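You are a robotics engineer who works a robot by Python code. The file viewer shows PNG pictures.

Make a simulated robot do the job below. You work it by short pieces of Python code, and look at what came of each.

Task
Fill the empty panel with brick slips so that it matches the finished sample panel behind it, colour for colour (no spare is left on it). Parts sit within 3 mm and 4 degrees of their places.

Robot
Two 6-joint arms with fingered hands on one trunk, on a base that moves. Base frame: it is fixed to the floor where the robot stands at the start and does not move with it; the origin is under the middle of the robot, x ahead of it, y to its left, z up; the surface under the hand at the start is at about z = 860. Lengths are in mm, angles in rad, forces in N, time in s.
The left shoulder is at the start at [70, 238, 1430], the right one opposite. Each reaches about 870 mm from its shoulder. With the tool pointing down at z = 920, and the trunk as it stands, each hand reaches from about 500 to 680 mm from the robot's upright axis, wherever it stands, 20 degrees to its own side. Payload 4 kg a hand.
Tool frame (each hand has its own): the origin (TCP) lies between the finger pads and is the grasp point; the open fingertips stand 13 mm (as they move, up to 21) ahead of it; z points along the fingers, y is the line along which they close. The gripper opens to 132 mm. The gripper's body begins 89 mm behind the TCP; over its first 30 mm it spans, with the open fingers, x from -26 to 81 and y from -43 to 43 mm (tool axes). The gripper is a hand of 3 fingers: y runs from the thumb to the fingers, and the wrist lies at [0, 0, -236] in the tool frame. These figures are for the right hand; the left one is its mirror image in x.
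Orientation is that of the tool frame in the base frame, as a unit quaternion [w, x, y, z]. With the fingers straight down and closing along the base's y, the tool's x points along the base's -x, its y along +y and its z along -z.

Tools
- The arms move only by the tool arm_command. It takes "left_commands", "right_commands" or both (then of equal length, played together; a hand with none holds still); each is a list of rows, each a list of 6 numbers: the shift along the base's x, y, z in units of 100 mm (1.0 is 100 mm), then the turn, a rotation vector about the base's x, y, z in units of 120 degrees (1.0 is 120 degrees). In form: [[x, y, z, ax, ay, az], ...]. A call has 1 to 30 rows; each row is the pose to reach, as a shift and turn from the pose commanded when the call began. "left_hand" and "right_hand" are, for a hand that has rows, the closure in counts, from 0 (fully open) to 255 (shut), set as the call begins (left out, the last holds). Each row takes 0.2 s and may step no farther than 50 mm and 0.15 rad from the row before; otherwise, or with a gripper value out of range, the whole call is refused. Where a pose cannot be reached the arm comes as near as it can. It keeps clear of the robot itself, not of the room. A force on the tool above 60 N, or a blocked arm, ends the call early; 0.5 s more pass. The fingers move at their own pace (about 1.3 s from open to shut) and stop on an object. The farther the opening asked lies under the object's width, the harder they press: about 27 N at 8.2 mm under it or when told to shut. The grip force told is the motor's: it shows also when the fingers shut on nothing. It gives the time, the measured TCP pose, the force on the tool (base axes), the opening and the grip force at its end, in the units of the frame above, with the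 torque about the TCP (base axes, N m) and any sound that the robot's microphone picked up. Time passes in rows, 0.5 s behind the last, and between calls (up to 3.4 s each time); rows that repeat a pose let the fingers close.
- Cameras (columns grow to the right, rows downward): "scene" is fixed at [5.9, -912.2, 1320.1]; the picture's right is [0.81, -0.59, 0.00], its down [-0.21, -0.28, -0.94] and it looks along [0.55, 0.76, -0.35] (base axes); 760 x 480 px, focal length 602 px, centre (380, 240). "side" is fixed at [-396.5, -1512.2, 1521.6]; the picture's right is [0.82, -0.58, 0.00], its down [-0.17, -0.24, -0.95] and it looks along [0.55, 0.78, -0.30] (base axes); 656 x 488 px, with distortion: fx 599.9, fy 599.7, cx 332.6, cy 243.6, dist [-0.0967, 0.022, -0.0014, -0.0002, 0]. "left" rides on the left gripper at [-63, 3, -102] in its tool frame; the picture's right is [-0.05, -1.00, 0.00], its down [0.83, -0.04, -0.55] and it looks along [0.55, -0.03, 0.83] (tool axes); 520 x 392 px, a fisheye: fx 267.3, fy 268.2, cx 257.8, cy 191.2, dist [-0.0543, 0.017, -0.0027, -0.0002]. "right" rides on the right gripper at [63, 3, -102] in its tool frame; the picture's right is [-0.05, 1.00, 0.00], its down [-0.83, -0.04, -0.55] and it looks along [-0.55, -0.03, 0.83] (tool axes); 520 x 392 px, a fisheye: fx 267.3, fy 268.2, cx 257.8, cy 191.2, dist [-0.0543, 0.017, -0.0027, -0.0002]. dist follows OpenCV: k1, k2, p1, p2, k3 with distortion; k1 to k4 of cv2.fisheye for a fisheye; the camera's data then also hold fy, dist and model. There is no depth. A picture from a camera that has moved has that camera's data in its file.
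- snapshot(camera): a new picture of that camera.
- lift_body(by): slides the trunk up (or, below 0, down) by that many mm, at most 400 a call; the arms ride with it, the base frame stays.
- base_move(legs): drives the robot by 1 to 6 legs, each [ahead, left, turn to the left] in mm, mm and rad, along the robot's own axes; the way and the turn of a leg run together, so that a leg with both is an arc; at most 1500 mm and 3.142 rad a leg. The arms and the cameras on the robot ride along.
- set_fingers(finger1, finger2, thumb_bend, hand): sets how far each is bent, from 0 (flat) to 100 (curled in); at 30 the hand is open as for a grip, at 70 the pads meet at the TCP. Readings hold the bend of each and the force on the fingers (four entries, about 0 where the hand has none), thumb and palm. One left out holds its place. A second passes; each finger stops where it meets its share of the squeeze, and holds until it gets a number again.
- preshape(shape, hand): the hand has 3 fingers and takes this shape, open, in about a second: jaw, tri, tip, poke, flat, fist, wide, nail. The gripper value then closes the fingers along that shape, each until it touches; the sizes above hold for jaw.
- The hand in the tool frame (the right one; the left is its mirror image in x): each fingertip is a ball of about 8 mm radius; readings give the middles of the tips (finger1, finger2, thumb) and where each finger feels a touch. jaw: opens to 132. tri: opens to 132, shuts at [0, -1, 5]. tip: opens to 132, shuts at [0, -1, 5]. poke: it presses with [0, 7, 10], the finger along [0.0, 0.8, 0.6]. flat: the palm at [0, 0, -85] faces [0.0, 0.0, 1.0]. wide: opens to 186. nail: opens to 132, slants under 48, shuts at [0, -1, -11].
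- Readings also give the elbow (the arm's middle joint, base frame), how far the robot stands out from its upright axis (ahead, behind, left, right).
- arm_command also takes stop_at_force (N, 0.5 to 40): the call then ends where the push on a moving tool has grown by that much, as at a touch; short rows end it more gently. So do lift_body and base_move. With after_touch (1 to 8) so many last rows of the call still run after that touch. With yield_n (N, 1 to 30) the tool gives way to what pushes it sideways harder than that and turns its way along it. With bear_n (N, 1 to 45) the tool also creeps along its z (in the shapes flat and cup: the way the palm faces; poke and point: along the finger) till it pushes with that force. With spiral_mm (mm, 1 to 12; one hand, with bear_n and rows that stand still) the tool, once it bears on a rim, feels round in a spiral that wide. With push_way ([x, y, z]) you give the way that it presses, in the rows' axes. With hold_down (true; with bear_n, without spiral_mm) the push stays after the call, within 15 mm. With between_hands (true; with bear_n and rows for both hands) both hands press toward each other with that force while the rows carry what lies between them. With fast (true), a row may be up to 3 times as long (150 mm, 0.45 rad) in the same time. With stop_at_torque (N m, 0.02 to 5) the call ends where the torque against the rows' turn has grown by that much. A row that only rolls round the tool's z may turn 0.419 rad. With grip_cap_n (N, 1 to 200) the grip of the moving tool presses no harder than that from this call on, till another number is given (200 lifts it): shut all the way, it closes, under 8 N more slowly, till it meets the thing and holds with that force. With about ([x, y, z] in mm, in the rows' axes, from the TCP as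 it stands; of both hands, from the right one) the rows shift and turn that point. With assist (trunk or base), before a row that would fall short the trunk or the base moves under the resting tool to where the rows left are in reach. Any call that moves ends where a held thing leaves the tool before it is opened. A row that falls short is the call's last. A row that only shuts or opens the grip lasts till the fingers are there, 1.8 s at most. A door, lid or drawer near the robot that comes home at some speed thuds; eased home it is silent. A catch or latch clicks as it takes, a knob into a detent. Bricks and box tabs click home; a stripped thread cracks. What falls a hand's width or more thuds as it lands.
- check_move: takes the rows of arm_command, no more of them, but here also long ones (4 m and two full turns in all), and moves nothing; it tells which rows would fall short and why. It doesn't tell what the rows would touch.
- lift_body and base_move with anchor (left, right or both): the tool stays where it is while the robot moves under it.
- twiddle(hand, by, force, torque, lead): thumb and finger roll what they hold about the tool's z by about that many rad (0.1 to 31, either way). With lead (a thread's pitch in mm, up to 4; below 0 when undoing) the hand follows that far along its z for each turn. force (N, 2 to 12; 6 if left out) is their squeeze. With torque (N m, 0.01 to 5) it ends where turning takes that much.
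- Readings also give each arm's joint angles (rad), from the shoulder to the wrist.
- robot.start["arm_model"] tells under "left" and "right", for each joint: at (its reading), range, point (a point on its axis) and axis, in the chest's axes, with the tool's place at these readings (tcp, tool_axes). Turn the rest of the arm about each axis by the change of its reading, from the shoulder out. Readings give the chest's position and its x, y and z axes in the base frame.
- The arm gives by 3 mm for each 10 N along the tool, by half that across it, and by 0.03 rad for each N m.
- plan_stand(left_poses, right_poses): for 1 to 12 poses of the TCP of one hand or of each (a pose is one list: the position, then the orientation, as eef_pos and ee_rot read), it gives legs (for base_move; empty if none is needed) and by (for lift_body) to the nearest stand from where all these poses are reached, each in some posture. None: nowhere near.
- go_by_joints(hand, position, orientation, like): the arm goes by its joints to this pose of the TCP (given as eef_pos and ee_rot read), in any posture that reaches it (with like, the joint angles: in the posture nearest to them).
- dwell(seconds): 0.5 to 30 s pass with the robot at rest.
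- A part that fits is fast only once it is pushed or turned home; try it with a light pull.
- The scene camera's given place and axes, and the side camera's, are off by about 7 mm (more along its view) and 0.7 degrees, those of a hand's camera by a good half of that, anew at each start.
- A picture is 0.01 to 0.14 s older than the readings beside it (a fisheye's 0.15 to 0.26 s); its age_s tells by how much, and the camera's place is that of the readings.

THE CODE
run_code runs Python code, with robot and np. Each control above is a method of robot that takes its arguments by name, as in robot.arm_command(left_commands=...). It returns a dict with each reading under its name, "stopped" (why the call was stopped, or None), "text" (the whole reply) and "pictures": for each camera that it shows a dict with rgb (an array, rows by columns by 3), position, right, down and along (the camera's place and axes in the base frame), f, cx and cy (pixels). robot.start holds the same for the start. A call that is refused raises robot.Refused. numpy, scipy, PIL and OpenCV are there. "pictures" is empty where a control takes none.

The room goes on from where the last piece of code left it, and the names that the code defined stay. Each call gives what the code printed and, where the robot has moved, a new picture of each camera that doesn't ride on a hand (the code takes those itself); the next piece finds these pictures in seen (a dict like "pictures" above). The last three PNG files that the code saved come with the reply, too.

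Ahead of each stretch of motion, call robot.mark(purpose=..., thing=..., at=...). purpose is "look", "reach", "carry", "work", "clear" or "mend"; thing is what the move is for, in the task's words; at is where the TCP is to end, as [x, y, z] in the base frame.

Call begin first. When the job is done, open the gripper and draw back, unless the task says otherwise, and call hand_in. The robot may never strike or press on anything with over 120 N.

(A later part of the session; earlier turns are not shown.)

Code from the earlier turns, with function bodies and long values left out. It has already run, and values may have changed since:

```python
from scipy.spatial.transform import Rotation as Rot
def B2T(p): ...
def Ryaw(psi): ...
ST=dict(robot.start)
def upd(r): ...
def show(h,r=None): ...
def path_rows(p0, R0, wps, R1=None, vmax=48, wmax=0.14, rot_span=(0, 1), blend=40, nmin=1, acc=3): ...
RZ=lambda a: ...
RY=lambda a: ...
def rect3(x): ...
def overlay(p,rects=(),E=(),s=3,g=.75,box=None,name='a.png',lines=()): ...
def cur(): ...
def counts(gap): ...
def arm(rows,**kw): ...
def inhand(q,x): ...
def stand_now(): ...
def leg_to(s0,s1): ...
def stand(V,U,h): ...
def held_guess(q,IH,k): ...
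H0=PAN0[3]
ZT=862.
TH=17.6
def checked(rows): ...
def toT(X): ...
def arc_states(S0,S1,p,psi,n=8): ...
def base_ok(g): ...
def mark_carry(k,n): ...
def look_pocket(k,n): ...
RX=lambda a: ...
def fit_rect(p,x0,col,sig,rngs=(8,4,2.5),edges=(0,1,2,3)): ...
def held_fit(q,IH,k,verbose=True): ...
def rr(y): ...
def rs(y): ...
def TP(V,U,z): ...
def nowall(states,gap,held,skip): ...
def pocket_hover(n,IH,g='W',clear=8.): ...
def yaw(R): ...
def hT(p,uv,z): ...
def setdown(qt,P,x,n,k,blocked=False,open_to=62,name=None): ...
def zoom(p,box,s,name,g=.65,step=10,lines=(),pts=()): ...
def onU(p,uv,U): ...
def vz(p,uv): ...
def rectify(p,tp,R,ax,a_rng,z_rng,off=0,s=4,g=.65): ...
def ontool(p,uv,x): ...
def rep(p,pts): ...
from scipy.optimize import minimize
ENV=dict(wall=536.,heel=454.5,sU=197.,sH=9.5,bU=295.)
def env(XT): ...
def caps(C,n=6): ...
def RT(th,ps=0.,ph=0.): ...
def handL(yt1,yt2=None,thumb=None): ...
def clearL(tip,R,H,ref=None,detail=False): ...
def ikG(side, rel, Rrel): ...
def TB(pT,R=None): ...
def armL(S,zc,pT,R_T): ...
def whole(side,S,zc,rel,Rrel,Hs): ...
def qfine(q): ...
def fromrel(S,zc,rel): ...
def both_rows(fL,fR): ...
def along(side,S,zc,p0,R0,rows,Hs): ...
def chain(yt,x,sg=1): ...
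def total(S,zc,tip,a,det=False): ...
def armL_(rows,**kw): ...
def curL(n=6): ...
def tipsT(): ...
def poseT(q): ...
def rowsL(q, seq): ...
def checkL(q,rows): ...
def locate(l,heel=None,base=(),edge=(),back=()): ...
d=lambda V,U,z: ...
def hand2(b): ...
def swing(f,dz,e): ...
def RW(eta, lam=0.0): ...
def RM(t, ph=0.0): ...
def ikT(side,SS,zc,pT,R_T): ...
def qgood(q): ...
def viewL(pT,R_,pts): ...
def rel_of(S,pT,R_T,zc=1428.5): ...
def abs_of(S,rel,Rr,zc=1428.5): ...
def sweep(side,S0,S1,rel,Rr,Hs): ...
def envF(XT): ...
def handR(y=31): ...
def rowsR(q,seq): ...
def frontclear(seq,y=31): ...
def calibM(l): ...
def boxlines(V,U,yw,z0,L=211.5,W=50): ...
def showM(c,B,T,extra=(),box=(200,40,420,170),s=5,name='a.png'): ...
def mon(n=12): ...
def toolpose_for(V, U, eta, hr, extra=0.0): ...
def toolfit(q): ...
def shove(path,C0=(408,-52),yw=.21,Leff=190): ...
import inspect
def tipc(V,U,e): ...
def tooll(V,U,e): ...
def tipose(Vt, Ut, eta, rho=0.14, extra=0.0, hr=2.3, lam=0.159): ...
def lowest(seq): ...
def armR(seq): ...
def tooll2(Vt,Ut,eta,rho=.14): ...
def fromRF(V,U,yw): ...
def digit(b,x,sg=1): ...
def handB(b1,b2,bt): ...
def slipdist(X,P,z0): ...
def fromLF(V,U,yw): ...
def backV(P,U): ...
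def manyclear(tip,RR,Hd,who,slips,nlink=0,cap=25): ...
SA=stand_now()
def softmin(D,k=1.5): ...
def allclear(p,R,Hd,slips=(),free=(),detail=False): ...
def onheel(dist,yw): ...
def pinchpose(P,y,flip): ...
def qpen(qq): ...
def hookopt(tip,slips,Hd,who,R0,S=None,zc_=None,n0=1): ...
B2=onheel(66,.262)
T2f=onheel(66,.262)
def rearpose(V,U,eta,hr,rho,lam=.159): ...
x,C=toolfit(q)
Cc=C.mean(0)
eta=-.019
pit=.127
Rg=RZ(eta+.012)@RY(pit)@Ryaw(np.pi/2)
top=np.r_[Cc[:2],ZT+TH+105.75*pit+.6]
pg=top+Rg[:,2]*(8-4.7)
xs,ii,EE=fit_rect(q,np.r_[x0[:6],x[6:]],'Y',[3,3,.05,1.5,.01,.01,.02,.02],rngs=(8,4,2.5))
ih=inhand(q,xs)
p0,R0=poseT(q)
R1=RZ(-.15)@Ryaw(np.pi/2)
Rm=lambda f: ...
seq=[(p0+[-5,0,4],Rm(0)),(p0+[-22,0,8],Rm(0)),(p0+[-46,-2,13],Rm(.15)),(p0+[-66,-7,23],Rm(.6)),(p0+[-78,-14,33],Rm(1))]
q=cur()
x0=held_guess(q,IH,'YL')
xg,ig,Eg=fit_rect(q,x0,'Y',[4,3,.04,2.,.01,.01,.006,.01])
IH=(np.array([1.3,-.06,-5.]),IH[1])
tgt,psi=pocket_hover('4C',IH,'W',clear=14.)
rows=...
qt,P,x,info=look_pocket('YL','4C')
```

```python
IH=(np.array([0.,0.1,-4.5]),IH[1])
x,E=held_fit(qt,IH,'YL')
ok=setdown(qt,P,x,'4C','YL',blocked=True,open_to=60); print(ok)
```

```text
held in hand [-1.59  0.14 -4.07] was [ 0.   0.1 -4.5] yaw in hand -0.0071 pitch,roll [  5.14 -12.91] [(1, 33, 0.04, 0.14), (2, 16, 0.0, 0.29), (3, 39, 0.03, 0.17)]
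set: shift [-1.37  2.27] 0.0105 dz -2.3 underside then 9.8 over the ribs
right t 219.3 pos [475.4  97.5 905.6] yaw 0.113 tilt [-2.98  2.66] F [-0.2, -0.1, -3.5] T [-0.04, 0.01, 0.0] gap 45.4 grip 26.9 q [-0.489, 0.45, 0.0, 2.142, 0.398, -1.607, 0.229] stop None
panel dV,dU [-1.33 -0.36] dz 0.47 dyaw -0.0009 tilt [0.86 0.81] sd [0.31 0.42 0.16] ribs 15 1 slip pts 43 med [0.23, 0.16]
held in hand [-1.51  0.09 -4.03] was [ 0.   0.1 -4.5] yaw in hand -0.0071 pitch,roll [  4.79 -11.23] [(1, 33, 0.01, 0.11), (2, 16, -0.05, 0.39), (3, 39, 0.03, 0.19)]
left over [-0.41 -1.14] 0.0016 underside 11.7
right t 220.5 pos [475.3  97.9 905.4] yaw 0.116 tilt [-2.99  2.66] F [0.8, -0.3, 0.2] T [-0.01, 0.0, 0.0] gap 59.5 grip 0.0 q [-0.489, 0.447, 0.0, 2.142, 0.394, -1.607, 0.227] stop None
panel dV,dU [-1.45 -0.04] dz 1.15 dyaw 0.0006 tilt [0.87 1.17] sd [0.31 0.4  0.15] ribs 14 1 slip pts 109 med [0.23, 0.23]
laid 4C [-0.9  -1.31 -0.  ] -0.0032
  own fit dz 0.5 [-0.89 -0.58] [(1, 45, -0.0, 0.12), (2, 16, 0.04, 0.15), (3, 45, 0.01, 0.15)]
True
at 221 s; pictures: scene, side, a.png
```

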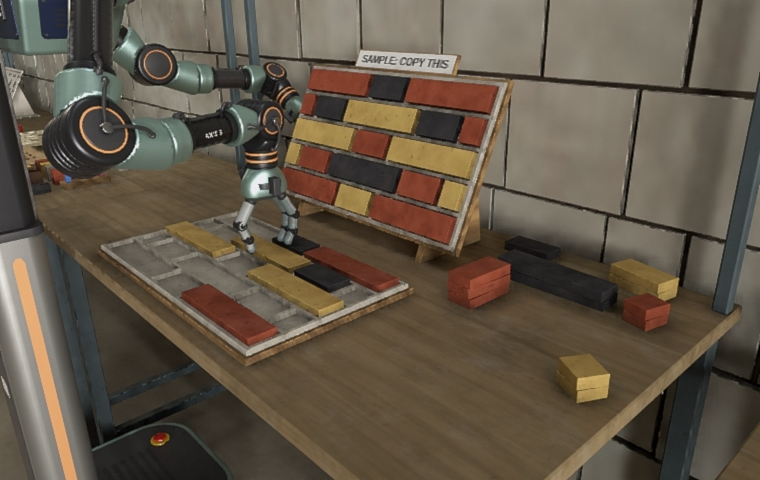

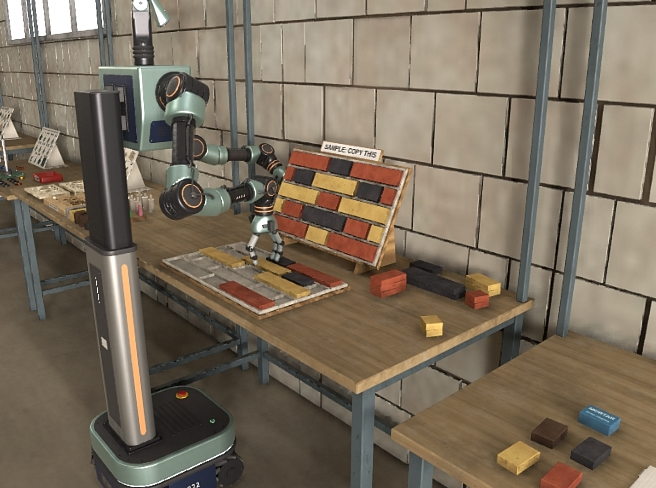

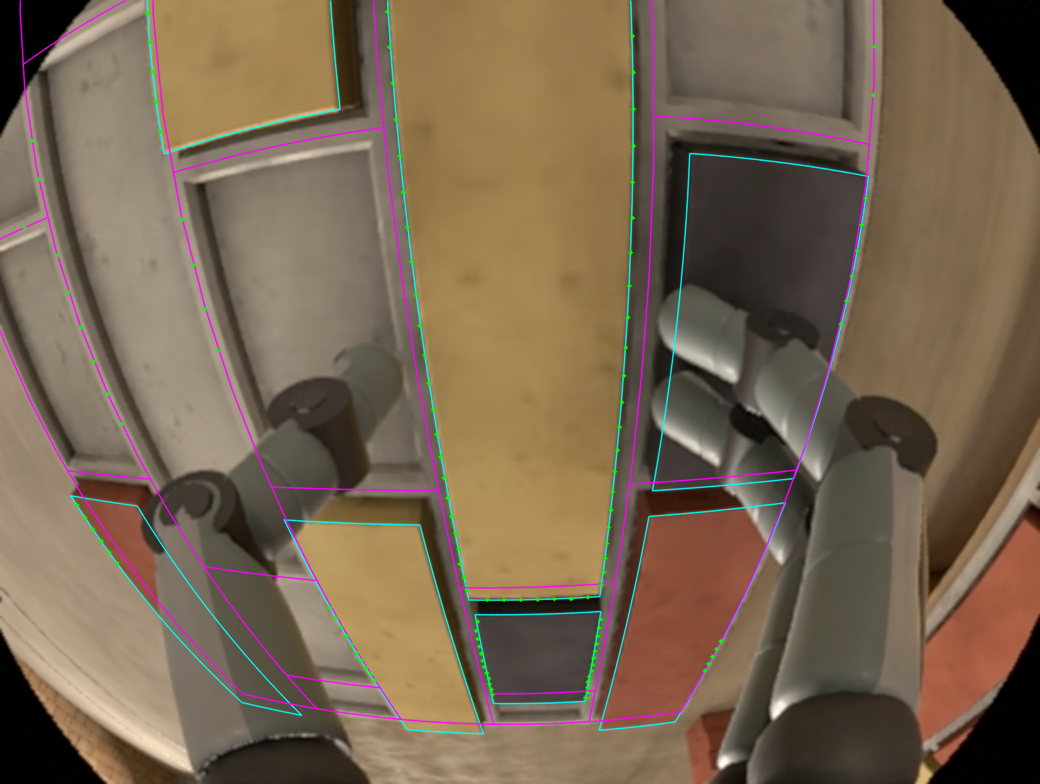

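```python
Bp=fromLF(492.7,265.3,.338); Tp=fromLF(488.8,264.8,.322)
def ori(y,flip=0): return RZ(y[0])@RX(-y[1])@RY(y[2])@Ryaw(np.pi if flip else 0)
def keyclear(S,zc_,tip,y,Hd,who,slips,free,flip=0,detail=False,wallm=3.):
    R=ori(y,flip); rf=Hd[who][-1,:3] if who else np.array([0,0,4.5]); p=np.array(tip)-R@rf
    ENV['wall']=533.5+wallm
    v=allclear(p,R,Hd,slips,free,detail); ENV['wall']=533.5
    qq,ca=armL(stand(*S),zc_,p,R)
    if detail: return list(v.items())[:4],None if qq is None else qq.round(2),None if ca is None else {k:w for k,w in ca.items() if w<25}
    return np.r_[v,qpen(qq),(np.array(list(ca.values()))-4 if ca else [])]
B3=onheel(66,-.12); a3=np.array([np.sin(-.12),np.cos(-.12)]); pin=np.r_[np.array(B3[:2])+a3*(105.75-20),878]
def keys(Hk):
    return [('push0',[511,267.5,878],Hk,'f1',[(Bp,ZT),(Tp,ZT+TH)],('f1',)),('push1',[490,256,878],Hk,'f1',[(B2,ZT),(T2f,ZT+TH)],('f1',)),
      ('hook0',[524,230,882],Hk,'f2',[(B2,ZT),(T2f,ZT+TH)],('f2',)),('hook1',[backV(B3,245)+8,245,877],Hk,'f2',[(B3,ZT),(B3,ZT+TH)],('f2','f1')),('pinch',pin,handB(52,52,52),None,[],())]
def fitkeys(S,zc_,K,Y0):
    out=[]
    for k,y0 in zip(K,Y0):
        s=minimize(lambda y:-softmin(keyclear(S,zc_,k[1],y,*k[2:])),y0,method='Nelder-Mead',options=dict(xatol=.01,fatol=.05,maxfev=120,initial_simplex=y0+np.r_[[[0,0,0]],np.eye(3)*.12])); out.append((s.x,keyclear(S,zc_,k[1],s.x,*k[2:]).min()))
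    return out
Y0=np.array([[0,.3,-.2],[0,.3,-.2],[0,.5,-.2],[.1,.5,-.1],[.2,.45,-.1]])
for S in [(-272,282,-.72),(-260,290,-.6),(-240,295,-.5),(-290,290,-.9)]:
    print(S,base_ok(np.array([S])*[1,-1,-1]))
    for sh in [(45,45,100),(45,45,5),(50,40,100),(56,45,100)]:
        o=fitkeys(S,1428.5,keys(handB(*sh)),Y0); print('  ',sh,[(a.round(2).tolist(),round(b,1)) for a,b in o])
```

```text
(-272, 282, -0.72) [ True]
   (45, 45, 100) [([-0.09, 0.19, -0.07], np.float64(6.4)), ([0.74, 0.22, 0.34], np.float64(5.8)), ([-0.08, 0.44, -0.14], np.float64(0.9)), ([0.18, 0.41, 0.11], np.float64(4.9)), ([0.23, 0.49, -0.1], np.float64(7.7))]
   (45, 45, 5) [([0.0, 0.2, 0.01], np.float64(6.2)), ([0.34, 0.24, 0.23], np.float64(5.3)), ([-0.08, 0.44, -0.14], np.float64(0.9)), ([0.12, 0.43, 0.09], np.float64(5.0)), ([0.23, 0.49, -0.1], np.float64(7.7))]
   (50, 40, 100) [([0.14, 0.51, -0.48], np.float64(6.6)), ([-0.66, 0.42, -0.5], np.float64(6.7)), ([0.57, 0.74, 0.33], np.float64(-1.4)), ([0.75, 0.77, 0.5], np.float64(-0.0)), ([0.23, 0.49, -0.1], np.float64(7.7))]
   (56, 45, 100) [([0.3, 0.34, -0.15], np.float64(6.1)), ([-0.5, 0.47, -0.56], np.float64(6.8)), ([0.74, 0.91, 0.39], np.float64(-0.9)), ([0.86, 0.72, 0.53], np.float64(1.7)), ([0.23, 0.49, -0.1], np.float64(7.7))]
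(-260, 290, -0.6) [ True]
   (45, 45, 100) [([-0.1, 0.19, -0.05], np.float64(6.5)), ([-0.2, 0.25, -0.01], np.float64(5.2)), ([-0.07, 0.45, -0.13], np.float64(0.9)), ([0.17, 0.44, 0.06], np.float64(3.6)), ([0.23, 0.49, -0.11], np.float64(7.7))]
   (45, 45, 5) [([-0.07, 0.2, -0.05], np.float64(6.3)), ([-0.18, 0.25, 0.01], np.float64(5.1)), ([-0.08, 0.45, -0.13], np.float64(0.9)), ([0.11, 0.48, 0.04], np.float64(3.6)), ([0.23, 0.49, -0.11], np.float64(7.7))]
   (50, 40, 100) [([0.14, 0.51, -0.48], np.float64(6.6)), ([-0.64, 0.41, -0.51], np.float64(6.7)), ([0.53, 0.72, 0.26], np.float64(-1.8)), ([0.85, 0.89, 0.55], np.float64(-0.7)), ([0.23, 0.49, -0.11], np.float64(7.7))]
   (56, 45, 100) [([0.3, 0.35, -0.15], np.float64(6.0)), ([-0.5, 0.47, -0.56], np.float64(6.8)), ([0.71, 0.86, 0.34], np.float64(-1.2)), ([0.88, 0.78, 0.52], np.float64(0.9)), ([0.23, 0.49, -0.11], np.float64(7.7))]
(-240, 295, -0.5) [ True]
   (45, 45, 100) [([-0.09, 0.19, -0.06], np.float64(6.4)), ([-0.19, 0.25, -0.01], np.float64(5.2)), ([-0.05, 0.45, -0.13], np.float64(0.8)), ([0.17, 0.44, 0.05], np.float64(3.5)), ([0.22, 0.5, -0.1], np.float64(7.8))]
   (45, 45, 5) [([-0.07, 0.2, -0.05], np.float64(6.3)), ([-0.19, 0.25, -0.01], np.float64(5.2)), ([-0.08, 0.45, -0.14], np.float64(0.9)), ([0.11, 0.48, 0.03], np.float64(3.5)), ([0.22, 0.5, -0.1], np.float64(7.8))]
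   (50, 40, 100) [([0.14, 0.51, -0.48], np.float64(6.6)), ([-0.65, 0.41, -0.51], np.float64(6.7)), ([0.55, 0.72, 0.27], np.float64(-1.9)), ([0.87, 0.9, 0.56], np.float64(-0.5)), ([0.22, 0.5, -0.1], np.float64(7.8))]
   (56, 45, 100) [([0.29, 0.36, -0.16], np.float64(6.0)), ([-0.5, 0.47, -0.56], np.float64(6.8)), ([0.72, 0.87, 0.35], np.float64(-1.2)), ([0.89, 0.8, 0.53], np.float64(1.0)), ([0.22, 0.5, -0.1], np.float64(7.8))]
(-290, 290, -0.9) [ True]
   (45, 45, 100) [([0.03, 0.2, 0.02], np.float64(6.3)), ([0.72, 0.2, 0.34], np.float64(6.2)), ([-0.08, 0.43, -0.13], np.float64(0.9)), ([0.15, 0.41, 0.11], np.float64(5.4)), ([0.23, 0.49, -0.1], np.float64(7.7))]
   (45, 45, 5) [([0.05, 0.2, 0.03], np.float64(6.3)), ([0.33, 0.23, 0.24], np.float64(5.6)), ([-0.08, 0.43, -0.13], np.float64(0.9)), ([0.12, 0.44, 0.11], np.float64(5.5)), ([0.23, 0.49, -0.1], np.float64(7.7))]
   (50, 40, 100) [([0.14, 0.51, -0.48], np.float64(6.6)), ([-0.66, 0.42, -0.5], np.float64(6.7)), ([0.59, 0.78, 0.36], np.float64(-1.2)), ([0.77, 0.79, 0.53], np.float64(0.2)), ([0.23, 0.49, -0.1], np.float64(7.7))]
   (56, 45, 100) [([0.32, 0.32, -0.13], np.float64(6.2)), ([-0.5, 0.47, -0.56], np.float64(6.8)), ([0.79, 0.93, 0.44], np.float64(-0.8)), ([0.86, 0.7, 0.53], np.float64(1.9)), ([0.23, 0.49, -0.1], np.float64(7.7))]
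at 221 s; pictures: none, as the robot has not moved
```

```python
for S in [(-272,282,-.72),(-282,286,-.82)]:
    print(S,base_ok(np.array([S])*[1,-1,-1]))
    for b in (36,41,45,49):
        K=keys(handB(b,b,b))[:3]; K.append(('hook0b',[524.3,234,883],K[0][2],'f2',[(B2,ZT),(T2f,ZT+TH)],('f2',)))
        o=fitkeys(S,1428.5,K,Y0[[0,1,2,2]]); print('  ',b,digit(b,0)[-1,1].round(1),[(a.round(2).tolist(),round(float(b_),1)) for a,b_ in o]); print('      ',keyclear(S,1428.5,K[3][1],o[3][0],*K[3][2:],detail=True))
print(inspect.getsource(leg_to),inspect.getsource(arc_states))
```

```text
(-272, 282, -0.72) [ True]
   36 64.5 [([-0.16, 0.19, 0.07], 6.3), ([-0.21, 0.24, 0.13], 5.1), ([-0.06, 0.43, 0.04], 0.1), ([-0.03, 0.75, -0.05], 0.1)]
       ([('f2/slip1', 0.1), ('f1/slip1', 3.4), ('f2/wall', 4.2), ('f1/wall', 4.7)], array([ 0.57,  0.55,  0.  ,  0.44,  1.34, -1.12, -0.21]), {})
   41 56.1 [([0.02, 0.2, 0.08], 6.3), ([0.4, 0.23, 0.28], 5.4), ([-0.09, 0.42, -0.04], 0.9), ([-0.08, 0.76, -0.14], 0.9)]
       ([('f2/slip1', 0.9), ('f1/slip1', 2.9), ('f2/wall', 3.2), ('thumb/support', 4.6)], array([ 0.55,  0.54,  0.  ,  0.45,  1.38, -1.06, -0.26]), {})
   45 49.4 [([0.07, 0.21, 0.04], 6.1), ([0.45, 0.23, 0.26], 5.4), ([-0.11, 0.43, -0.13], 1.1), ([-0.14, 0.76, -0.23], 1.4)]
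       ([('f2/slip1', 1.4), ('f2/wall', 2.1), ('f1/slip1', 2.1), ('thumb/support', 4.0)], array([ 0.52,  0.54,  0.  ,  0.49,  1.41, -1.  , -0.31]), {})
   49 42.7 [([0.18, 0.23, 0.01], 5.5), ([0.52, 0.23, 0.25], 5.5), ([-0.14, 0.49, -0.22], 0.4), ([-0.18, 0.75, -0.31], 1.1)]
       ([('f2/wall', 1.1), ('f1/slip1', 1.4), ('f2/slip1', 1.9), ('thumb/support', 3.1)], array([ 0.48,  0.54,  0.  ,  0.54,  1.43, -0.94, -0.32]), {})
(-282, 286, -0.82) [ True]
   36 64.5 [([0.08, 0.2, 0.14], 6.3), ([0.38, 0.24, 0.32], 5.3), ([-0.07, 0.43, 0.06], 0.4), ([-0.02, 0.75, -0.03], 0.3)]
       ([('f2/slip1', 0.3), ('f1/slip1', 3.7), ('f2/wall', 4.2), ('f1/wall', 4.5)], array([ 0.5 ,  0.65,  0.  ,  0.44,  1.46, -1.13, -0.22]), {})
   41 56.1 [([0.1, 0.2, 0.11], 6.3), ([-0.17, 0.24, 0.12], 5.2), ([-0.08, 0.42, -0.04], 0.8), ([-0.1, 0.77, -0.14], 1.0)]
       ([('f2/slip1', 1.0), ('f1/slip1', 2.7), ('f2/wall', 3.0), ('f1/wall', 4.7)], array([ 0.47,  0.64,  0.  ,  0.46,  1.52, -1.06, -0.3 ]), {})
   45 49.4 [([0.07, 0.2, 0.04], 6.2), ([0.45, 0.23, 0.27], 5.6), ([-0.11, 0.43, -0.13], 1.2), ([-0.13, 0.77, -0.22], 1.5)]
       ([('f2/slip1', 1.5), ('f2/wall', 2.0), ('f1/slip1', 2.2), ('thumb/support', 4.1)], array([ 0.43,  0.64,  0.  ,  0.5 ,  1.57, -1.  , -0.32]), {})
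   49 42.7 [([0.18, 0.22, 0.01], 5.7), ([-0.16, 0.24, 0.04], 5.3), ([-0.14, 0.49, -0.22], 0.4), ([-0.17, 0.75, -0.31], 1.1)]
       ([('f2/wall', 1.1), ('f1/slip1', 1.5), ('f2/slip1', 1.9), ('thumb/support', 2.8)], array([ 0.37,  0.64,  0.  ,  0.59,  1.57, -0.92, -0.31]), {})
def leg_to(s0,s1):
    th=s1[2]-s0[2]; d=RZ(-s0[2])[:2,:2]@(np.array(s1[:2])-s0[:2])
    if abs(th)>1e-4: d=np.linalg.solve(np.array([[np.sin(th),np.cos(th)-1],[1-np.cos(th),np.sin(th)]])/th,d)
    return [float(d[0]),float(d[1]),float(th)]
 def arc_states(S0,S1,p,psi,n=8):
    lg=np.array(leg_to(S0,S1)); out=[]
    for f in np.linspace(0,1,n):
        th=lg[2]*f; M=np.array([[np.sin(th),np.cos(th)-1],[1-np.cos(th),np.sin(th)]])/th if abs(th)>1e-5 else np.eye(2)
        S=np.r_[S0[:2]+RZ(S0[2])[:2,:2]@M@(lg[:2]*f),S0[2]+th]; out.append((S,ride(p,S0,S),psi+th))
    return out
at 221 s; pictures: none, as the robot has not moved
```

```python
SLt=(-275,284,-.76); SL=stand(*SLt); print(base_ok(np.array([SLt])*[1,-1,-1]))
l=curL(4); pL,RL_=poseT(l); q=cur(); zc=ST['chest position'][2]
P0=np.array([428,378,962.]); R0T=ori([0,.25,-.05]); pB,RB=TB(P0,R0T)
fL=lambda n:path_rows(l['tp'],l['tR'],[TB((430,365,995)),pB],RB,nmin=n,rot_span=(.1,1))
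fR=lambda n:path_rows(q['tp'],q['tR'],[q['tp']+[0,0,28],TP(75,-45,952)],np.zeros(3),nmin=n,blend=20)
rl,rr_=both_rows(fL,fR); print(len(rl),len(rr_))
for i,rw in enumerate(rl):
    p=toT(l['tp']+rw[:3]*100)[0]; R=RZ(-H0)@Rot.from_rotvec(rw[3:]*np.radians(120)).as_matrix()@l['tR']; out=[]
    for sp in (.5,1.5):
        t=max(0,(i+1)*.2*sp)*55; Hd=handB(min(45,12+t),min(45,t),max(45,100-t)); out.append(list(allclear(p,R,Hd,detail=True).items())[:2])
    qq,ca=armL(SA,zc,p,R); print(i,p.round(0),out,qq.round(2),{k:v for k,v in ca.items() if v<30})
for S,_,_ in arc_states(SA,SL,np.zeros(3),0,n=7):
    qq,ca=armL(S,zc,P0,R0T); G=np.r_[B2T(S[:2]),S[2]-H0]; print(G.round(2),base_ok(G[None]*[1,-1,-1]),qq.round(2),{k:v for k,v in ca.items() if v<60})
print(robot.check_move(left_commands=rl.tolist(),right_commands=rr_.tolist())['text'])
```

```text
[ True]
12 12
0 [450. 310. 997.] [[], []] [ 0.72 -0.12  0.    0.74  0.77 -1.23  1.08] {}
1 [448. 316. 997.] [[], []] [ 0.74 -0.11  0.    0.73  0.75 -1.26  1.03] {}
2 [445. 324. 996.] [[], []] [ 0.76 -0.11  0.    0.72  0.7  -1.31  0.95] {}
3 [442. 332. 996.] [[], []] [ 0.78 -0.11  0.    0.71  0.65 -1.35  0.86] {}
4 [439. 341. 995.] [[], []] [ 0.8  -0.11  0.    0.7   0.59 -1.39  0.77] {}
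5 [436. 349. 992.] [[], []] [ 0.81 -0.11  0.    0.7   0.53 -1.42  0.67] {}
6 [434. 357. 989.] [[], []] [ 0.82 -0.12  0.    0.7   0.46 -1.44  0.57] {}
7 [431. 364. 984.] [[], []] [ 0.82 -0.13  0.    0.7   0.38 -1.46  0.47] {}
8 [430. 370. 978.] [[], []] [ 0.82 -0.15  0.    0.7   0.31 -1.46  0.38] {}
9 [429. 374. 970.] [[], []] [ 0.81 -0.16  0.    0.7   0.24 -1.45  0.28] {}
10 [428. 377. 965.] [[], []] [ 0.81 -0.18  0.    0.7   0.17 -1.45  0.2 ] {}
11 [428. 378. 962.] [[], []] [ 0.8  -0.2   0.    0.72  0.1  -1.44  0.14] {}
[-210.07  314.2    -0.  ] [ True] [ 0.8  -0.2   0.    0.72  0.1  -1.44  0.14] {}
[-219.    305.86   -0.13] [ True] [ 0.69 -0.05  0.    0.94  0.2  -1.53  0.17] {}
[-228.91  298.72   -0.26] [ True] [ 0.59  0.12  0.    1.09  0.33 -1.58  0.22] {}
[-239.64  292.88   -0.38] [ True] [ 0.49  0.31  0.    1.2   0.5  -1.59  0.29] {}
[-251.02  288.43   -0.51] [ True] [ 0.37  0.51  0.    1.27  0.69 -1.54  0.38] {}
[-262.87  285.46   -0.63] [ True] [ 0.21  0.74  0.    1.32  0.92 -1.44  0.46] {}
[-275.    284.     -0.76] [ True] [-0.02  0.98 -0.    1.35  1.19 -1.25  0.53] {}
every row is in reach
left fingertips at the last pose, as now bent (base frame): [[895.0, 514.0, 974.0], [901.0, 540.0, 976.0], [826.0, 525.0, 996.0]]
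right fingertips at the last pose, as now bent (base frame): [[529.0, 69.0, 947.0], [532.0, 45.0, 947.0], [455.0, 48.0, 948.0]]
at 221 s; pictures: scene, side
```

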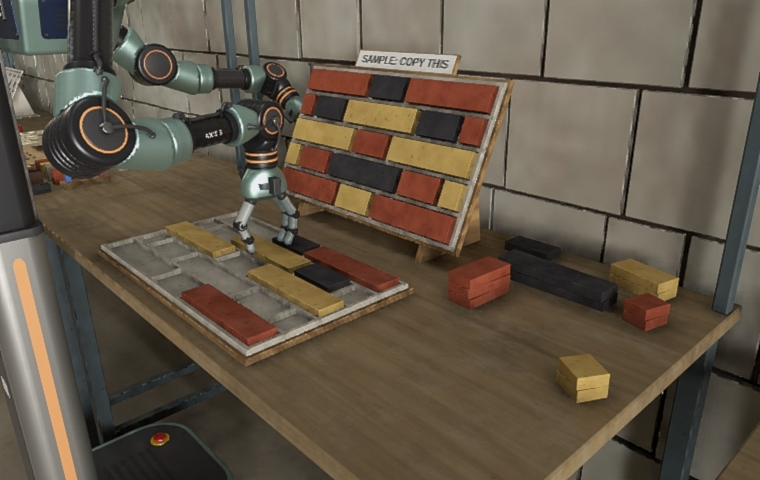

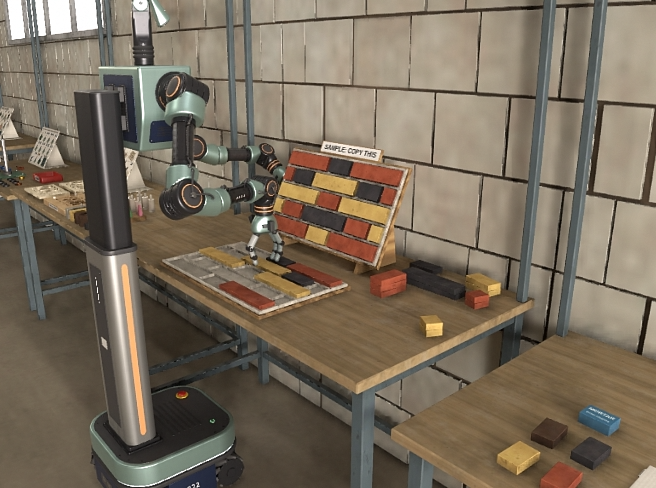

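```python
print([np.round(j['range'],2).tolist() for j in robot.start['arm_model']['left']['joints']] if isinstance(robot.start['arm_model']['left'],dict) and 'joints' in robot.start['arm_model']['left'] else robot.start['arm_model']['left'])
H80=handB(45.5,45.5,45.5); H50=handB(56,56,56)
KP=[('push0',np.array([511,267.5,878])-ori([0,.2,-.05])@H80['f1'][-1,:3],ori([0,.2,-.05])),('push1',np.array([487,258,878])-ori([0,.24,0])@H80['f1'][-1,:3],ori([0,.24,0])),
    ('hook',np.array([524,230,882])-ori([-.08,.45,-.13])@H80['f2'][-1,:3],ori([-.08,.45,-.13])),('pinch',np.array([474,238,881]),ori([.1,.4,-.1])),
    ('out',np.array([462,410,881]),ori([.15,.4,-.1])),('turn',np.array([400,470,881]),ori([.45,.4,-.1])),('fwd',np.array([300,480,881]),ori([.9,.4,-.1])),('fwd2',np.array([200,470,881]),ori([1.2,.4,-.1]))]
for S in [(-272,282,-.72),(-252,290,-.58),(-238,295,-.47),(-224,300,-.33),(-214,310,-.15)]:
  for z_ in (1428.5,1370):
    print(S,z_,base_ok(np.array([S])*[1,-1,-1]))
    for nm,p,R in KP:
        qq,ca=armL(stand(*S),z_,p,R); print('    ',nm,None if qq is None else (qq[[0,1,3,4,5,6]].round(2).tolist(),{k:v for k,v in ca.items() if v<15}))
```

```text
{'at': [0.88261, -0.00035, 0.0, 0.76166, -0.00087, -1.64253, 1.5701], 'range': [[-1.15192, 2.96706], [-0.40143, 2.56563], [0.0, 0.0], [0.03491, 2.51327], [-2.86234, 2.86234], [-2.00713, 2.00713], [-3.00197, 3.00197]], 'point': [[65.9, 169.3, 0.5], [65.9, 239.1, 0.4], [140.4, 239.0, -60.5], [333.0, 238.8, -179.3], [436.0, 238.7, -201.5], [649.9, 238.7, -185.1], [650.1, 238.7, -240.1]], 'axis': [[0.0, -1.0, 0.001], [0.6329, 0.0008, 0.7742], [0.0, 0.0, 0.0], [-0.0003, -1.0, 0.0012], [-0.9971, 0.0002, -0.0762], [-0.0002, -1.0, 0.0004], [-0.0046, 0.0004, 1.0]], 'slides': [False, False, False, False, False, False, False], 'tcp':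 [650.9, 238.6, -421.4], 'tool_axes': [[-1.0, 0.0009, -0.0046], [0.0009, 1.0, -0.0004], [0.0046, -0.0004, -1.0]]}
(-272, 282, -0.72) 1428.5 [ True]
     push0 ([0.51, 0.5, 0.76, 0.62, -1.24, 0.32], {'sample': 13.4})
     push1 ([0.45, 0.5, 0.87, 0.69, -1.3, 0.34], {'sample': 11.9})
     hook ([0.55, 0.48, 0.67, 0.87, -1.09, 0.11], {'sample': 12.8})
     pinch ([0.48, 0.49, 0.78, 0.79, -1.09, 0.37], {'sample': 13.6})
     out ([0.14, 0.8, 0.92, 1.23, -1.03, 0.25], {})
     turn ([-0.4, 1.02, 1.33, 1.36, -0.69, 0.8], {})
     fwd ([-0.88, 1.18, 1.79, 0.5, -0.5, 2.31], {})
     fwd2 ([-0.98, 0.95, 2.06, 0.08, -0.81, 2.76], {})
(-272, 282, -0.72) 1370 [ True]
     push0 ([0.45, 0.56, 1.02, 0.66, -1.42, 0.43], {})
     push1 ([0.4, 0.57, 1.1, 0.74, -1.46, 0.46], {'sample': 14.7})
     hook ([0.47, 0.55, 0.97, 0.88, -1.24, 0.29], {})
     pinch ([0.41, 0.56, 1.05, 0.8, -1.24, 0.52], {})
     out ([0.02, 0.94, 1.15, 1.31, -1.07, 0.43], {})
     turn ([-0.71, 1.39, 1.52, 1.63, -0.46, 0.96], {})
     fwd None
     fwd2 None
(-252, 290, -0.58) 1428.5 [ True]
     push0 ([0.64, 0.31, 0.68, 0.43, -1.24, 0.29], {'sample': 12.4})
     push1 ([0.57, 0.31, 0.8, 0.5, -1.32, 0.31], {'sample': 10.7})
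     hook ([0.68, 0.3, 0.57, 0.7, -1.08, 0.09], {'sample': 12.2})
     pinch ([0.61, 0.3, 0.71, 0.61, -1.09, 0.34], {'sample': 12.6})
     out ([0.29, 0.62, 0.95, 0.97, -1.13, 0.27], {})
     turn ([-0.15, 0.81, 1.37, 1.06, -0.91, 0.8], {})
     fwd ([-0.57, 0.87, 1.82, 0.57, -0.79, 1.82], {})
     fwd2 ([-0.77, 0.66, 2.07, 0.14, -0.96, 2.28], {})
(-252, 290, -0.58) 1370 [ True]
     push0 ([0.58, 0.35, 0.97, 0.46, -1.45, 0.38], {})
     push1 ([0.52, 0.35, 1.05, 0.52, -1.5, 0.41], {'sample': 13.0})
     hook ([0.59, 0.34, 0.91, 0.68, -1.28, 0.25], {})
     pinch ([0.54, 0.34, 0.99, 0.6, -1.28, 0.47], {})
     out ([0.23, 0.71, 1.18, 1.02, -1.23, 0.43], {})
     turn ([-0.25, 0.99, 1.55, 1.15, -0.92, 0.97], {})
     fwd ([-0.77, 1.28, 1.99, 0.58, -0.69, 2.25], {})
     fwd2 ([-0.89, 1.0, 2.26, 0.18, -1.02, 2.61], {})
(-238, 295, -0.47) 1428.5 [ True]
     push0 ([0.75, 0.17, 0.55, 0.32, -1.2, 0.27], {'sample': 11.4})
     push1 ([0.66, 0.17, 0.69, 0.37, -1.29, 0.28], {'sample': 9.8})
     hook ([0.83, 0.16, 0.36, 0.6, -1.01, 0.03], {'sample': 11.0})
     pinch ([0.71, 0.16, 0.58, 0.49, -1.06, 0.3], {'sample': 11.5})
     out ([0.4, 0.47, 0.93, 0.81, -1.18, 0.25], {})
     turn ([-0.0, 0.63, 1.37, 0.87, -1.05, 0.74], {})
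     fwd ([-0.4, 0.66, 1.82, 0.51, -0.96, 1.58], {})
     fwd2 ([-0.64, 0.45, 2.07, 0.11, -1.05, 1.99], {})
(-238, 295, -0.47) 1370 [ True]
     push0 ([0.66, 0.19, 0.88, 0.32, -1.44, 0.34], {'sample': 14.4})
     push1 ([0.61, 0.19, 0.97, 0.38, -1.5, 0.36], {'sample': 11.5})
     hook ([0.68, 0.18, 0.81, 0.56, -1.27, 0.22], {})
     pinch ([0.63, 0.18, 0.91, 0.47, -1.28, 0.43], {'sample': 14.4})
     out ([0.35, 0.54, 1.16, 0.83, -1.32, 0.39], {})
     turn ([-0.05, 0.76, 1.55, 0.94, -1.13, 0.88], {})
     fwd ([-0.47, 0.87, 1.99, 0.59, -1.02, 1.78], {})
     fwd2 ([-0.69, 0.63, 2.26, 0.18, -1.18, 2.15], {})
(-224, 300, -0.33) 1428.5 [ True]
     push0 None
     push1 ([0.85, 0.0, 0.38, 0.25, -1.16, 0.23], {'sample': 8.6})
     hook None
     pinch None
     out ([0.53, 0.29, 0.83, 0.63, -1.2, 0.2], {})
     turn ([0.15, 0.42, 1.33, 0.68, -1.17, 0.64], {})
     fwd ([-0.24, 0.41, 1.79, 0.39, -1.12, 1.33], {})
     fwd2 ([-0.52, 0.2, 2.04, 0.04, -1.13, 1.68], {})
(-224, 300, -0.33) 1370 [ True]
     push0 ([0.79, 0.01, 0.69, 0.18, -1.37, 0.3], {'sample': 12.6})
     push1 ([0.72, 0.0, 0.81, 0.23, -1.45, 0.31], {'sample': 9.9})
     hook ([0.82, 0.01, 0.59, 0.44, -1.19, 0.15], {'sample': 13.3})
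     pinch ([0.75, 0.01, 0.73, 0.34, -1.22, 0.37], {'sample': 12.5})
     out ([0.49, 0.33, 1.08, 0.64, -1.37, 0.32], {})
     turn ([0.13, 0.49, 1.51, 0.71, -1.31, 0.75], {})
     fwd ([-0.25, 0.51, 1.96, 0.45, -1.25, 1.44], {})
     fwd2 ([-0.53, 0.28, 2.23, 0.08, -1.3, 1.73], {})
(-214, 310, -0.15) 1428.5 [ True]
     push0 None
     push1 None
     hook None
     pinch None
     out ([0.76, 0.07, 0.5, 0.46, -1.1, 0.1], {})
     turn ([0.32, 0.16, 1.2, 0.46, -1.24, 0.5], {})
     fwd ([-0.08, 0.1, 1.7, 0.21, -1.22, 1.07], {})
     fwd2 ([-0.4, -0.09, 1.97, -0.08, -1.17, 1.33], {})
(-214, 310, -0.15) 1370 [ True]
     push0 None
     push1 None
     hook None
     pinch None
     out ([0.66, 0.08, 0.87, 0.43, -1.34, 0.22], {})
     turn ([0.31, 0.19, 1.39, 0.46, -1.41, 0.58], {})
     fwd ([-0.07, 0.13, 1.88, 0.22, -1.4, 1.11], {})
     fwd2 ([-0.39, -0.12, 2.16, -0.1, -1.35, 1.3], {})
at 221 s; pictures: none, as the robot has not moved
```

```python
SLt=(-254,289,-.60); SL=stand(*SLt); print(base_ok(np.array([SLt])*[1,-1,-1]))
robot.mark(purpose='reach',thing='two long red brick slips behind the sample, with the left hand',at=pB.round(0).tolist())
r=upd(robot.arm_command(left_commands=rl.tolist(),right_commands=rr_.tolist(),left_hand=counts(81))); show('left'); show('right'); print(ST['left_shape'],ST['left_fingertips'],ST['left_bend'])
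assert ST['stopped'] is None
lg=leg_to(stand_now(),SL); print(lg)
r=upd(robot.base_move(legs=[lg],anchor='left')); print(ST['robot x, y, heading'],SL,ST['stopped'],ST['t']); show('left'); show('right')
print([x_ for x_ in r['text'].split('\n') if not x_.startswith(('t:','left','right'))])
l=curL(10); print(poseT(l),ST['left_fingertips'],ST['chest position'])
zoom(l,(0,0,520,392),2,'a.png',g=.6,step=20,lines=boxlines(*Bp,ZT)+boxlines(*Tp,ZT+TH))
```

```text
[ True]
left t 223.5 pos [800.6 513.3 961.4] yaw 0.123 tilt [  76.18 -245.55] F [-0.5, 0.0, 0.8] T [0.0, -0.02, 0.03] gap 80.3 grip 0.1 q [0.789, -0.197, 0.0, 0.749, 0.108, -1.461, 0.136] stop None
right t 223.5 pos [494.6  52.3 951.9] yaw 0.113 tilt [-2.98  2.66] F [-0.2, -0.2, -0.1] T [0.01, 0.02, -0.03] gap 59.5 grip 0.0 q [-0.504, 0.855, 0.0, 2.19, 0.726, -1.511, 0.447] stop None
jaw [[-12.0, 48.3, 4.3], [11.9, 48.9, 7.1], [0.6, -49.0, 4.2]] [45.0, 45.0, 47.0]
[-34.99209723823697, -37.658056313637736, -0.5974323742251728]
[128.2, 351.0, -0.473] [130.36 349.69  -0.49] None 228.7
left t 228.7 pos [797.3 523.3 960.7] yaw 0.131 tilt [  79.9 -245.2] F [-0.4, -0.2, 0.2] T [0.01, 0.02, -0.01] gap 80.3 grip 0.1 q [0.236, 0.682, 0.0, 1.353, 0.866, -1.475, 0.461] stop None
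right t 228.7 pos [ 220.7 -100.1  952.1] yaw -0.468 tilt [-2.09  3.41] F [0.0, -0.7, 0.1] T [-0.01, 0.0, 0.0] gap 59.5 grip 0.0 q [-0.504, 0.857, 0.0, 2.189, 0.728, -1.51, 0.445] stop None
['trunk travel left (down, up): [-874.0, 66.0]', 'robot x, y, heading: [128.2, 351.0, -0.473]', 'stands out: [579.0, 269.0, 550.0, 559.0]', 'chest position: [134.1, 350.9, 1427.5]', 'chest axes: [[0.8885, -0.4589, -0.0016], [0.4589, 0.8885, -0.0005], [0.0017, -0.0002, 1.0]]']
(array([428.78, 388.73, 960.58]), array([[-0.01,  1.  ,  0.05],
       [ 0.97,  0.02, -0.25],
       [-0.25,  0.05, -0.97]])) [[-12.0, 48.3, 4.3], [11.9, 48.9, 7.1], [0.6, -49.0, 4.2]] [134.1, 350.9, 1427.5]
at 229 s; pictures: scene, side, a.png
```

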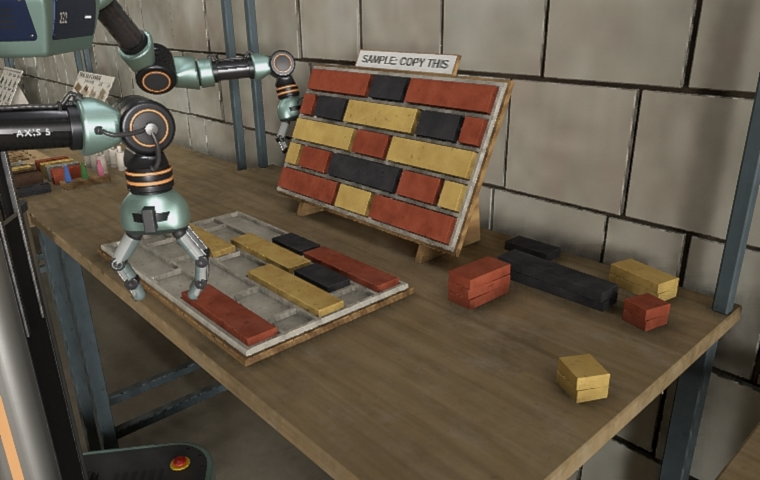

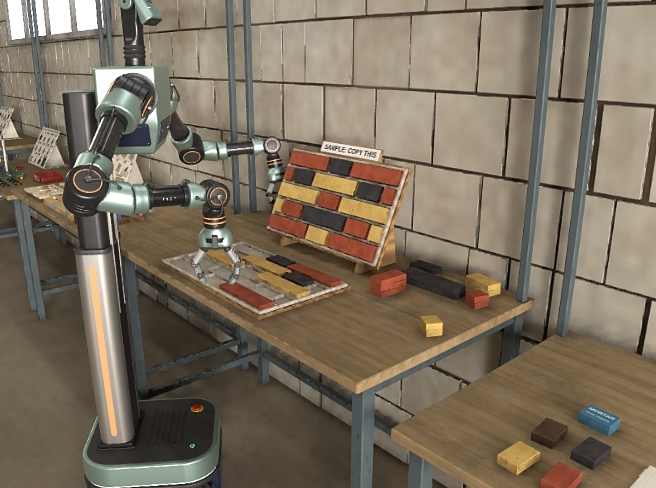

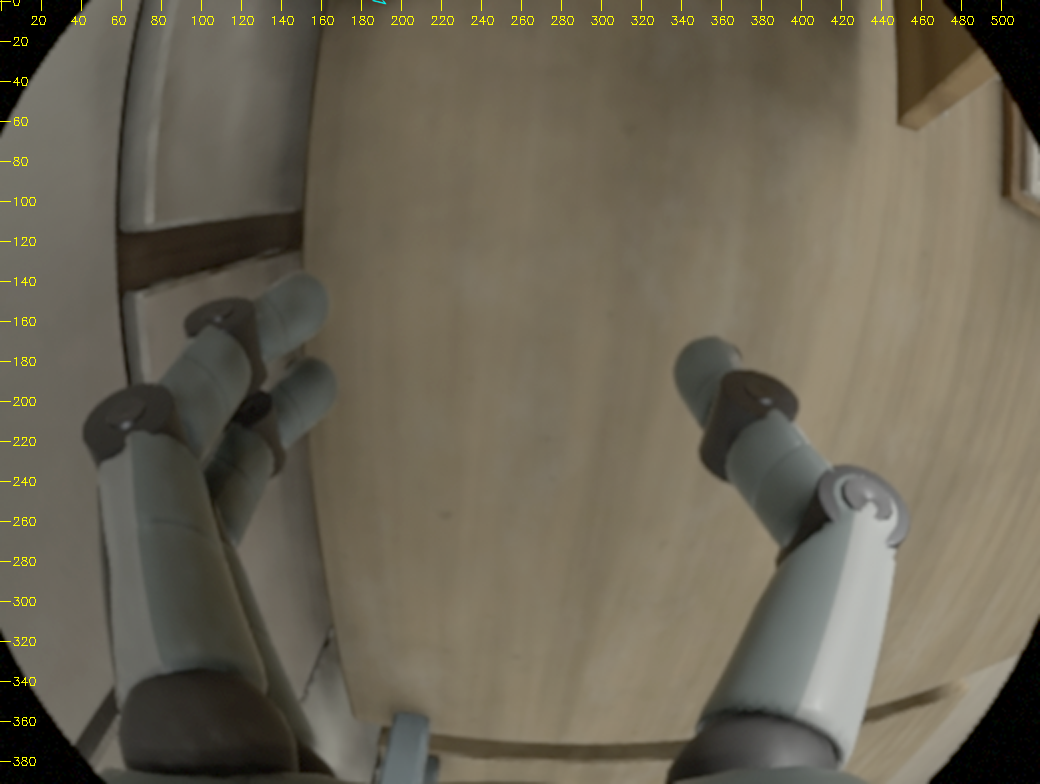

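```python
SB=stand_now(); zc=ST['chest position'][2]
def tipL(i): return np.array(ST['left_fingertips'][i])
def rowsLL(l,seq): return np.array([np.r_[(TB(p)-l['tp'])/100,Rot.from_matrix(RZ(H0)@R@l['tR'].T).as_rotvec()/np.radians(120)] for p,R in seq])
def auditL(l,rows,Hd,slips=(),free=()):
    best={}; qs=[]
    for rw in rows:
        p=toT(l['tp']+rw[:3]*100)[0]; R=RZ(-H0)@Rot.from_rotvec(rw[3:]*np.radians(120)).as_matrix()@l['tR']
        dd=allclear(p,R,Hd,slips,free,True); qq,ca=armL(stand_now(),ST['chest position'][2],p,R); dd.update({'arm/'+k:v for k,v in ca.items() if v<20}); qs.append(qq)
        for k,v in dd.items(): best[k]=min(v,best.get(k,99))
    print('clear',dict(sorted(best.items(),key=lambda a:a[1])),'q',np.min(qs,0).round(2),np.max(qs,0).round(2))
    t=robot.check_move(left_commands=np.array(rows).tolist())['text']; assert 'every row' in t,t
    return rows
R1=ori([0,.2,-.07]); p1=np.array([504,284,897])-R1@tipL(0); pB,RB=TB(p1,R1); print(p1)
rows=auditL(l,path_rows(l['tp'],l['tR'],[pB],RB,vmax=35,nmin=5),H80,[(Bp,ZT),(Tp,ZT+TH)])
robot.mark(purpose='reach',thing='left end of the two long red brick slips',at=TB(np.array([511,267.5,878])-R1@tipL(0)).round(0).tolist())
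r=armL_(rows)
l=curL(12); print(poseT(l))
heel=[[TB((300,209,ZT)),TB((454.5,209,ZT)),TB((454.5-.116*150,209,ZT+150))],[TB((454.5,190,ZT)),TB((454.5-.116*150,190,ZT+150))],[TB((520.8,100,ZT)),TB((520.8,600,ZT))]]
tipsP=lambda l:[(l['tp']+l['tR']@np.array(t),8) for t in ST['left_fingertips']]
zoom(l,(0,0,520,392),2,'a.png',g=.6,step=20,lines=boxlines(*Bp,ZT)+boxlines(*Tp,ZT+TH)+heel,pts=tipsP(l))
```

```text
[455.52 295.94 895.51]
clear {} q [ 0.28  0.35  0.    0.89  0.47 -1.48  0.34] [ 0.54  0.63  0.    1.29  0.81 -1.33  0.43]
left t 230.3 pos [835.6 433.4 896.4] yaw 0.123 tilt [  91.12 -184.92] F [0.0, 0.4, -0.2] T [0.02, -0.01, -0.03] gap 80.2 grip 0.1 q [0.511, 0.363, 0.0, 0.948, 0.476, -1.354, 0.361] stop None
tips [[-12.0, 48.3, 4.3], [11.9, 48.9, 7.1], [0.6, -49.0, 4.2]] ff [0.1, 0.1, 0.0, 0.0, 0.0, 0.0] f1 at [505.  283.6 897.5] f2 [505.7 306.5 890.1]
(array([456.46, 295.44, 896.06]), array([[-0.  ,  1.  ,  0.07],
       [ 0.98,  0.02, -0.19],
       [-0.19,  0.07, -0.98]]))
at 230 s; pictures: scene, side, a.png
```

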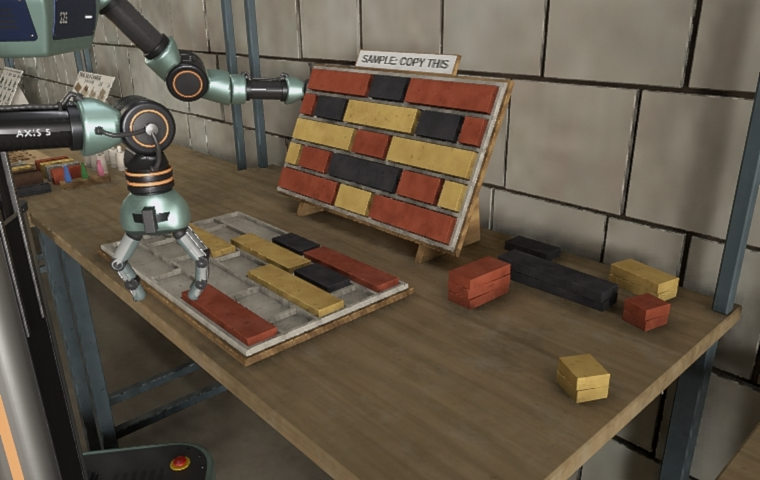

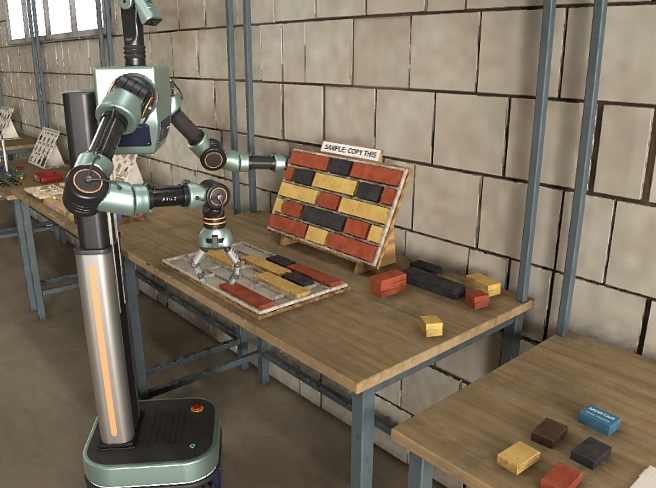

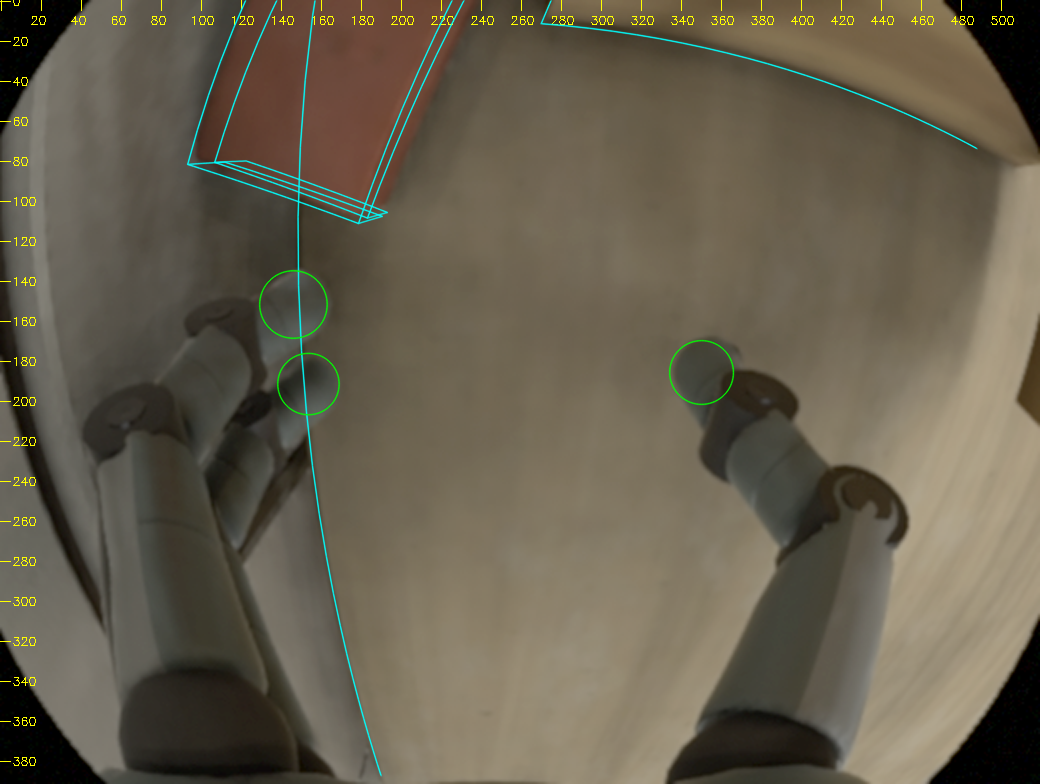

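```python
zoom(l,(70,0,310,130),4,'a.png',g=.45,step=10)
for nm,uv,z in [('T LF top',(193,102),ZT+2*TH),('T LB top',(120,78),ZT+2*TH),('B LB top',(98,78),ZT+TH),('T front',(215,48),ZT+2*TH),('T front',(238,2),ZT+2*TH),('heel',(270,10),ZT)]:
    print(nm,hT(l,uv,z))
print(toT(l['position']))
```

```text
T LF top [482.5 260.7 897.2]
T LB top [519.5 248.7 897.2]
B LB top [546.6 246.5 879.6]
T front [474.5 237.2 897.2]
T front [466.8 215.9 897.2]
heel [454.6 208.2 862. ]
[[ 450.08  252.96 1006.43]]
at 230 s; pictures: a.png
```

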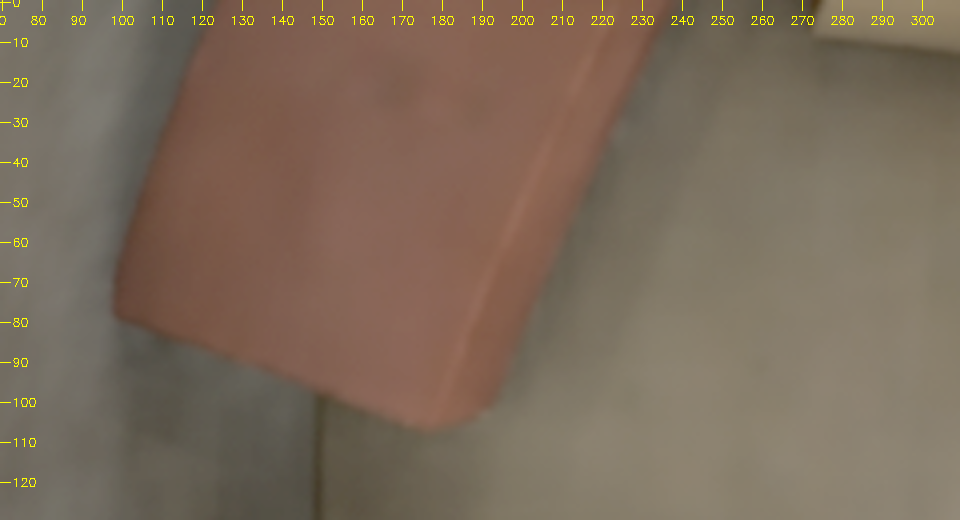

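```python
for nm,uv,z in [('T LF top',(179,107.5),ZT+2*TH),('T LB top',(98,78.5),ZT+2*TH),('T back',(122,1),ZT+2*TH),('T front',(224,5),ZT+2*TH),('B LF bot',(194,100),ZT),('B front bot',(236,5),ZT),('heel',(272.5,9),ZT),('table edge',(149,115),ZT)]:
    print(nm,hT(l,uv,z))
f1=tipL(0)
way=[([507.5,273,885.5],[0,.2,-.08]),([510,267,879.5],[0,.2,-.09]),([508.5,264.5,879],[0,.205,-.085]),([501,261.5,879],[0,.215,-.06]),([493,258.5,879],[0,.23,-.04]),([486,255.5,879],[0,.24,-.03])]
seq=[(np.array(t)-ori(y)@f1,ori(y)) for t,y in way]
rows=auditL(l,rowsLL(l,seq),H80)
```

```text
T LF top [488.7 263.2 897.2]
T LB top [533.2 247.7 897.2]
T back [522.8 209.2 897.2]
T front [472.5 217.4 897.2]
B LF bot [492.4 262.  862. ]
B front bot [473.1 205.9 862. ]
heel [453.3 207.4 862. ]
table edge [520.4 270.9 862. ]
clear {'body/support': -1.1, 'thumb/table': 1.9, 'arm/sample': 5.6, 'wrist/sample': 5.8, 'f2/table': 6.7, 'f1/wall': 11.7, 'f2/wall': 11.7, 'f1/table': 12.4} q [ 0.55  0.31  0.    0.74  0.42 -1.3   0.31] [ 0.61  0.32  0.    0.83  0.48 -1.22  0.33]
at 230 s; pictures: scene, side
```

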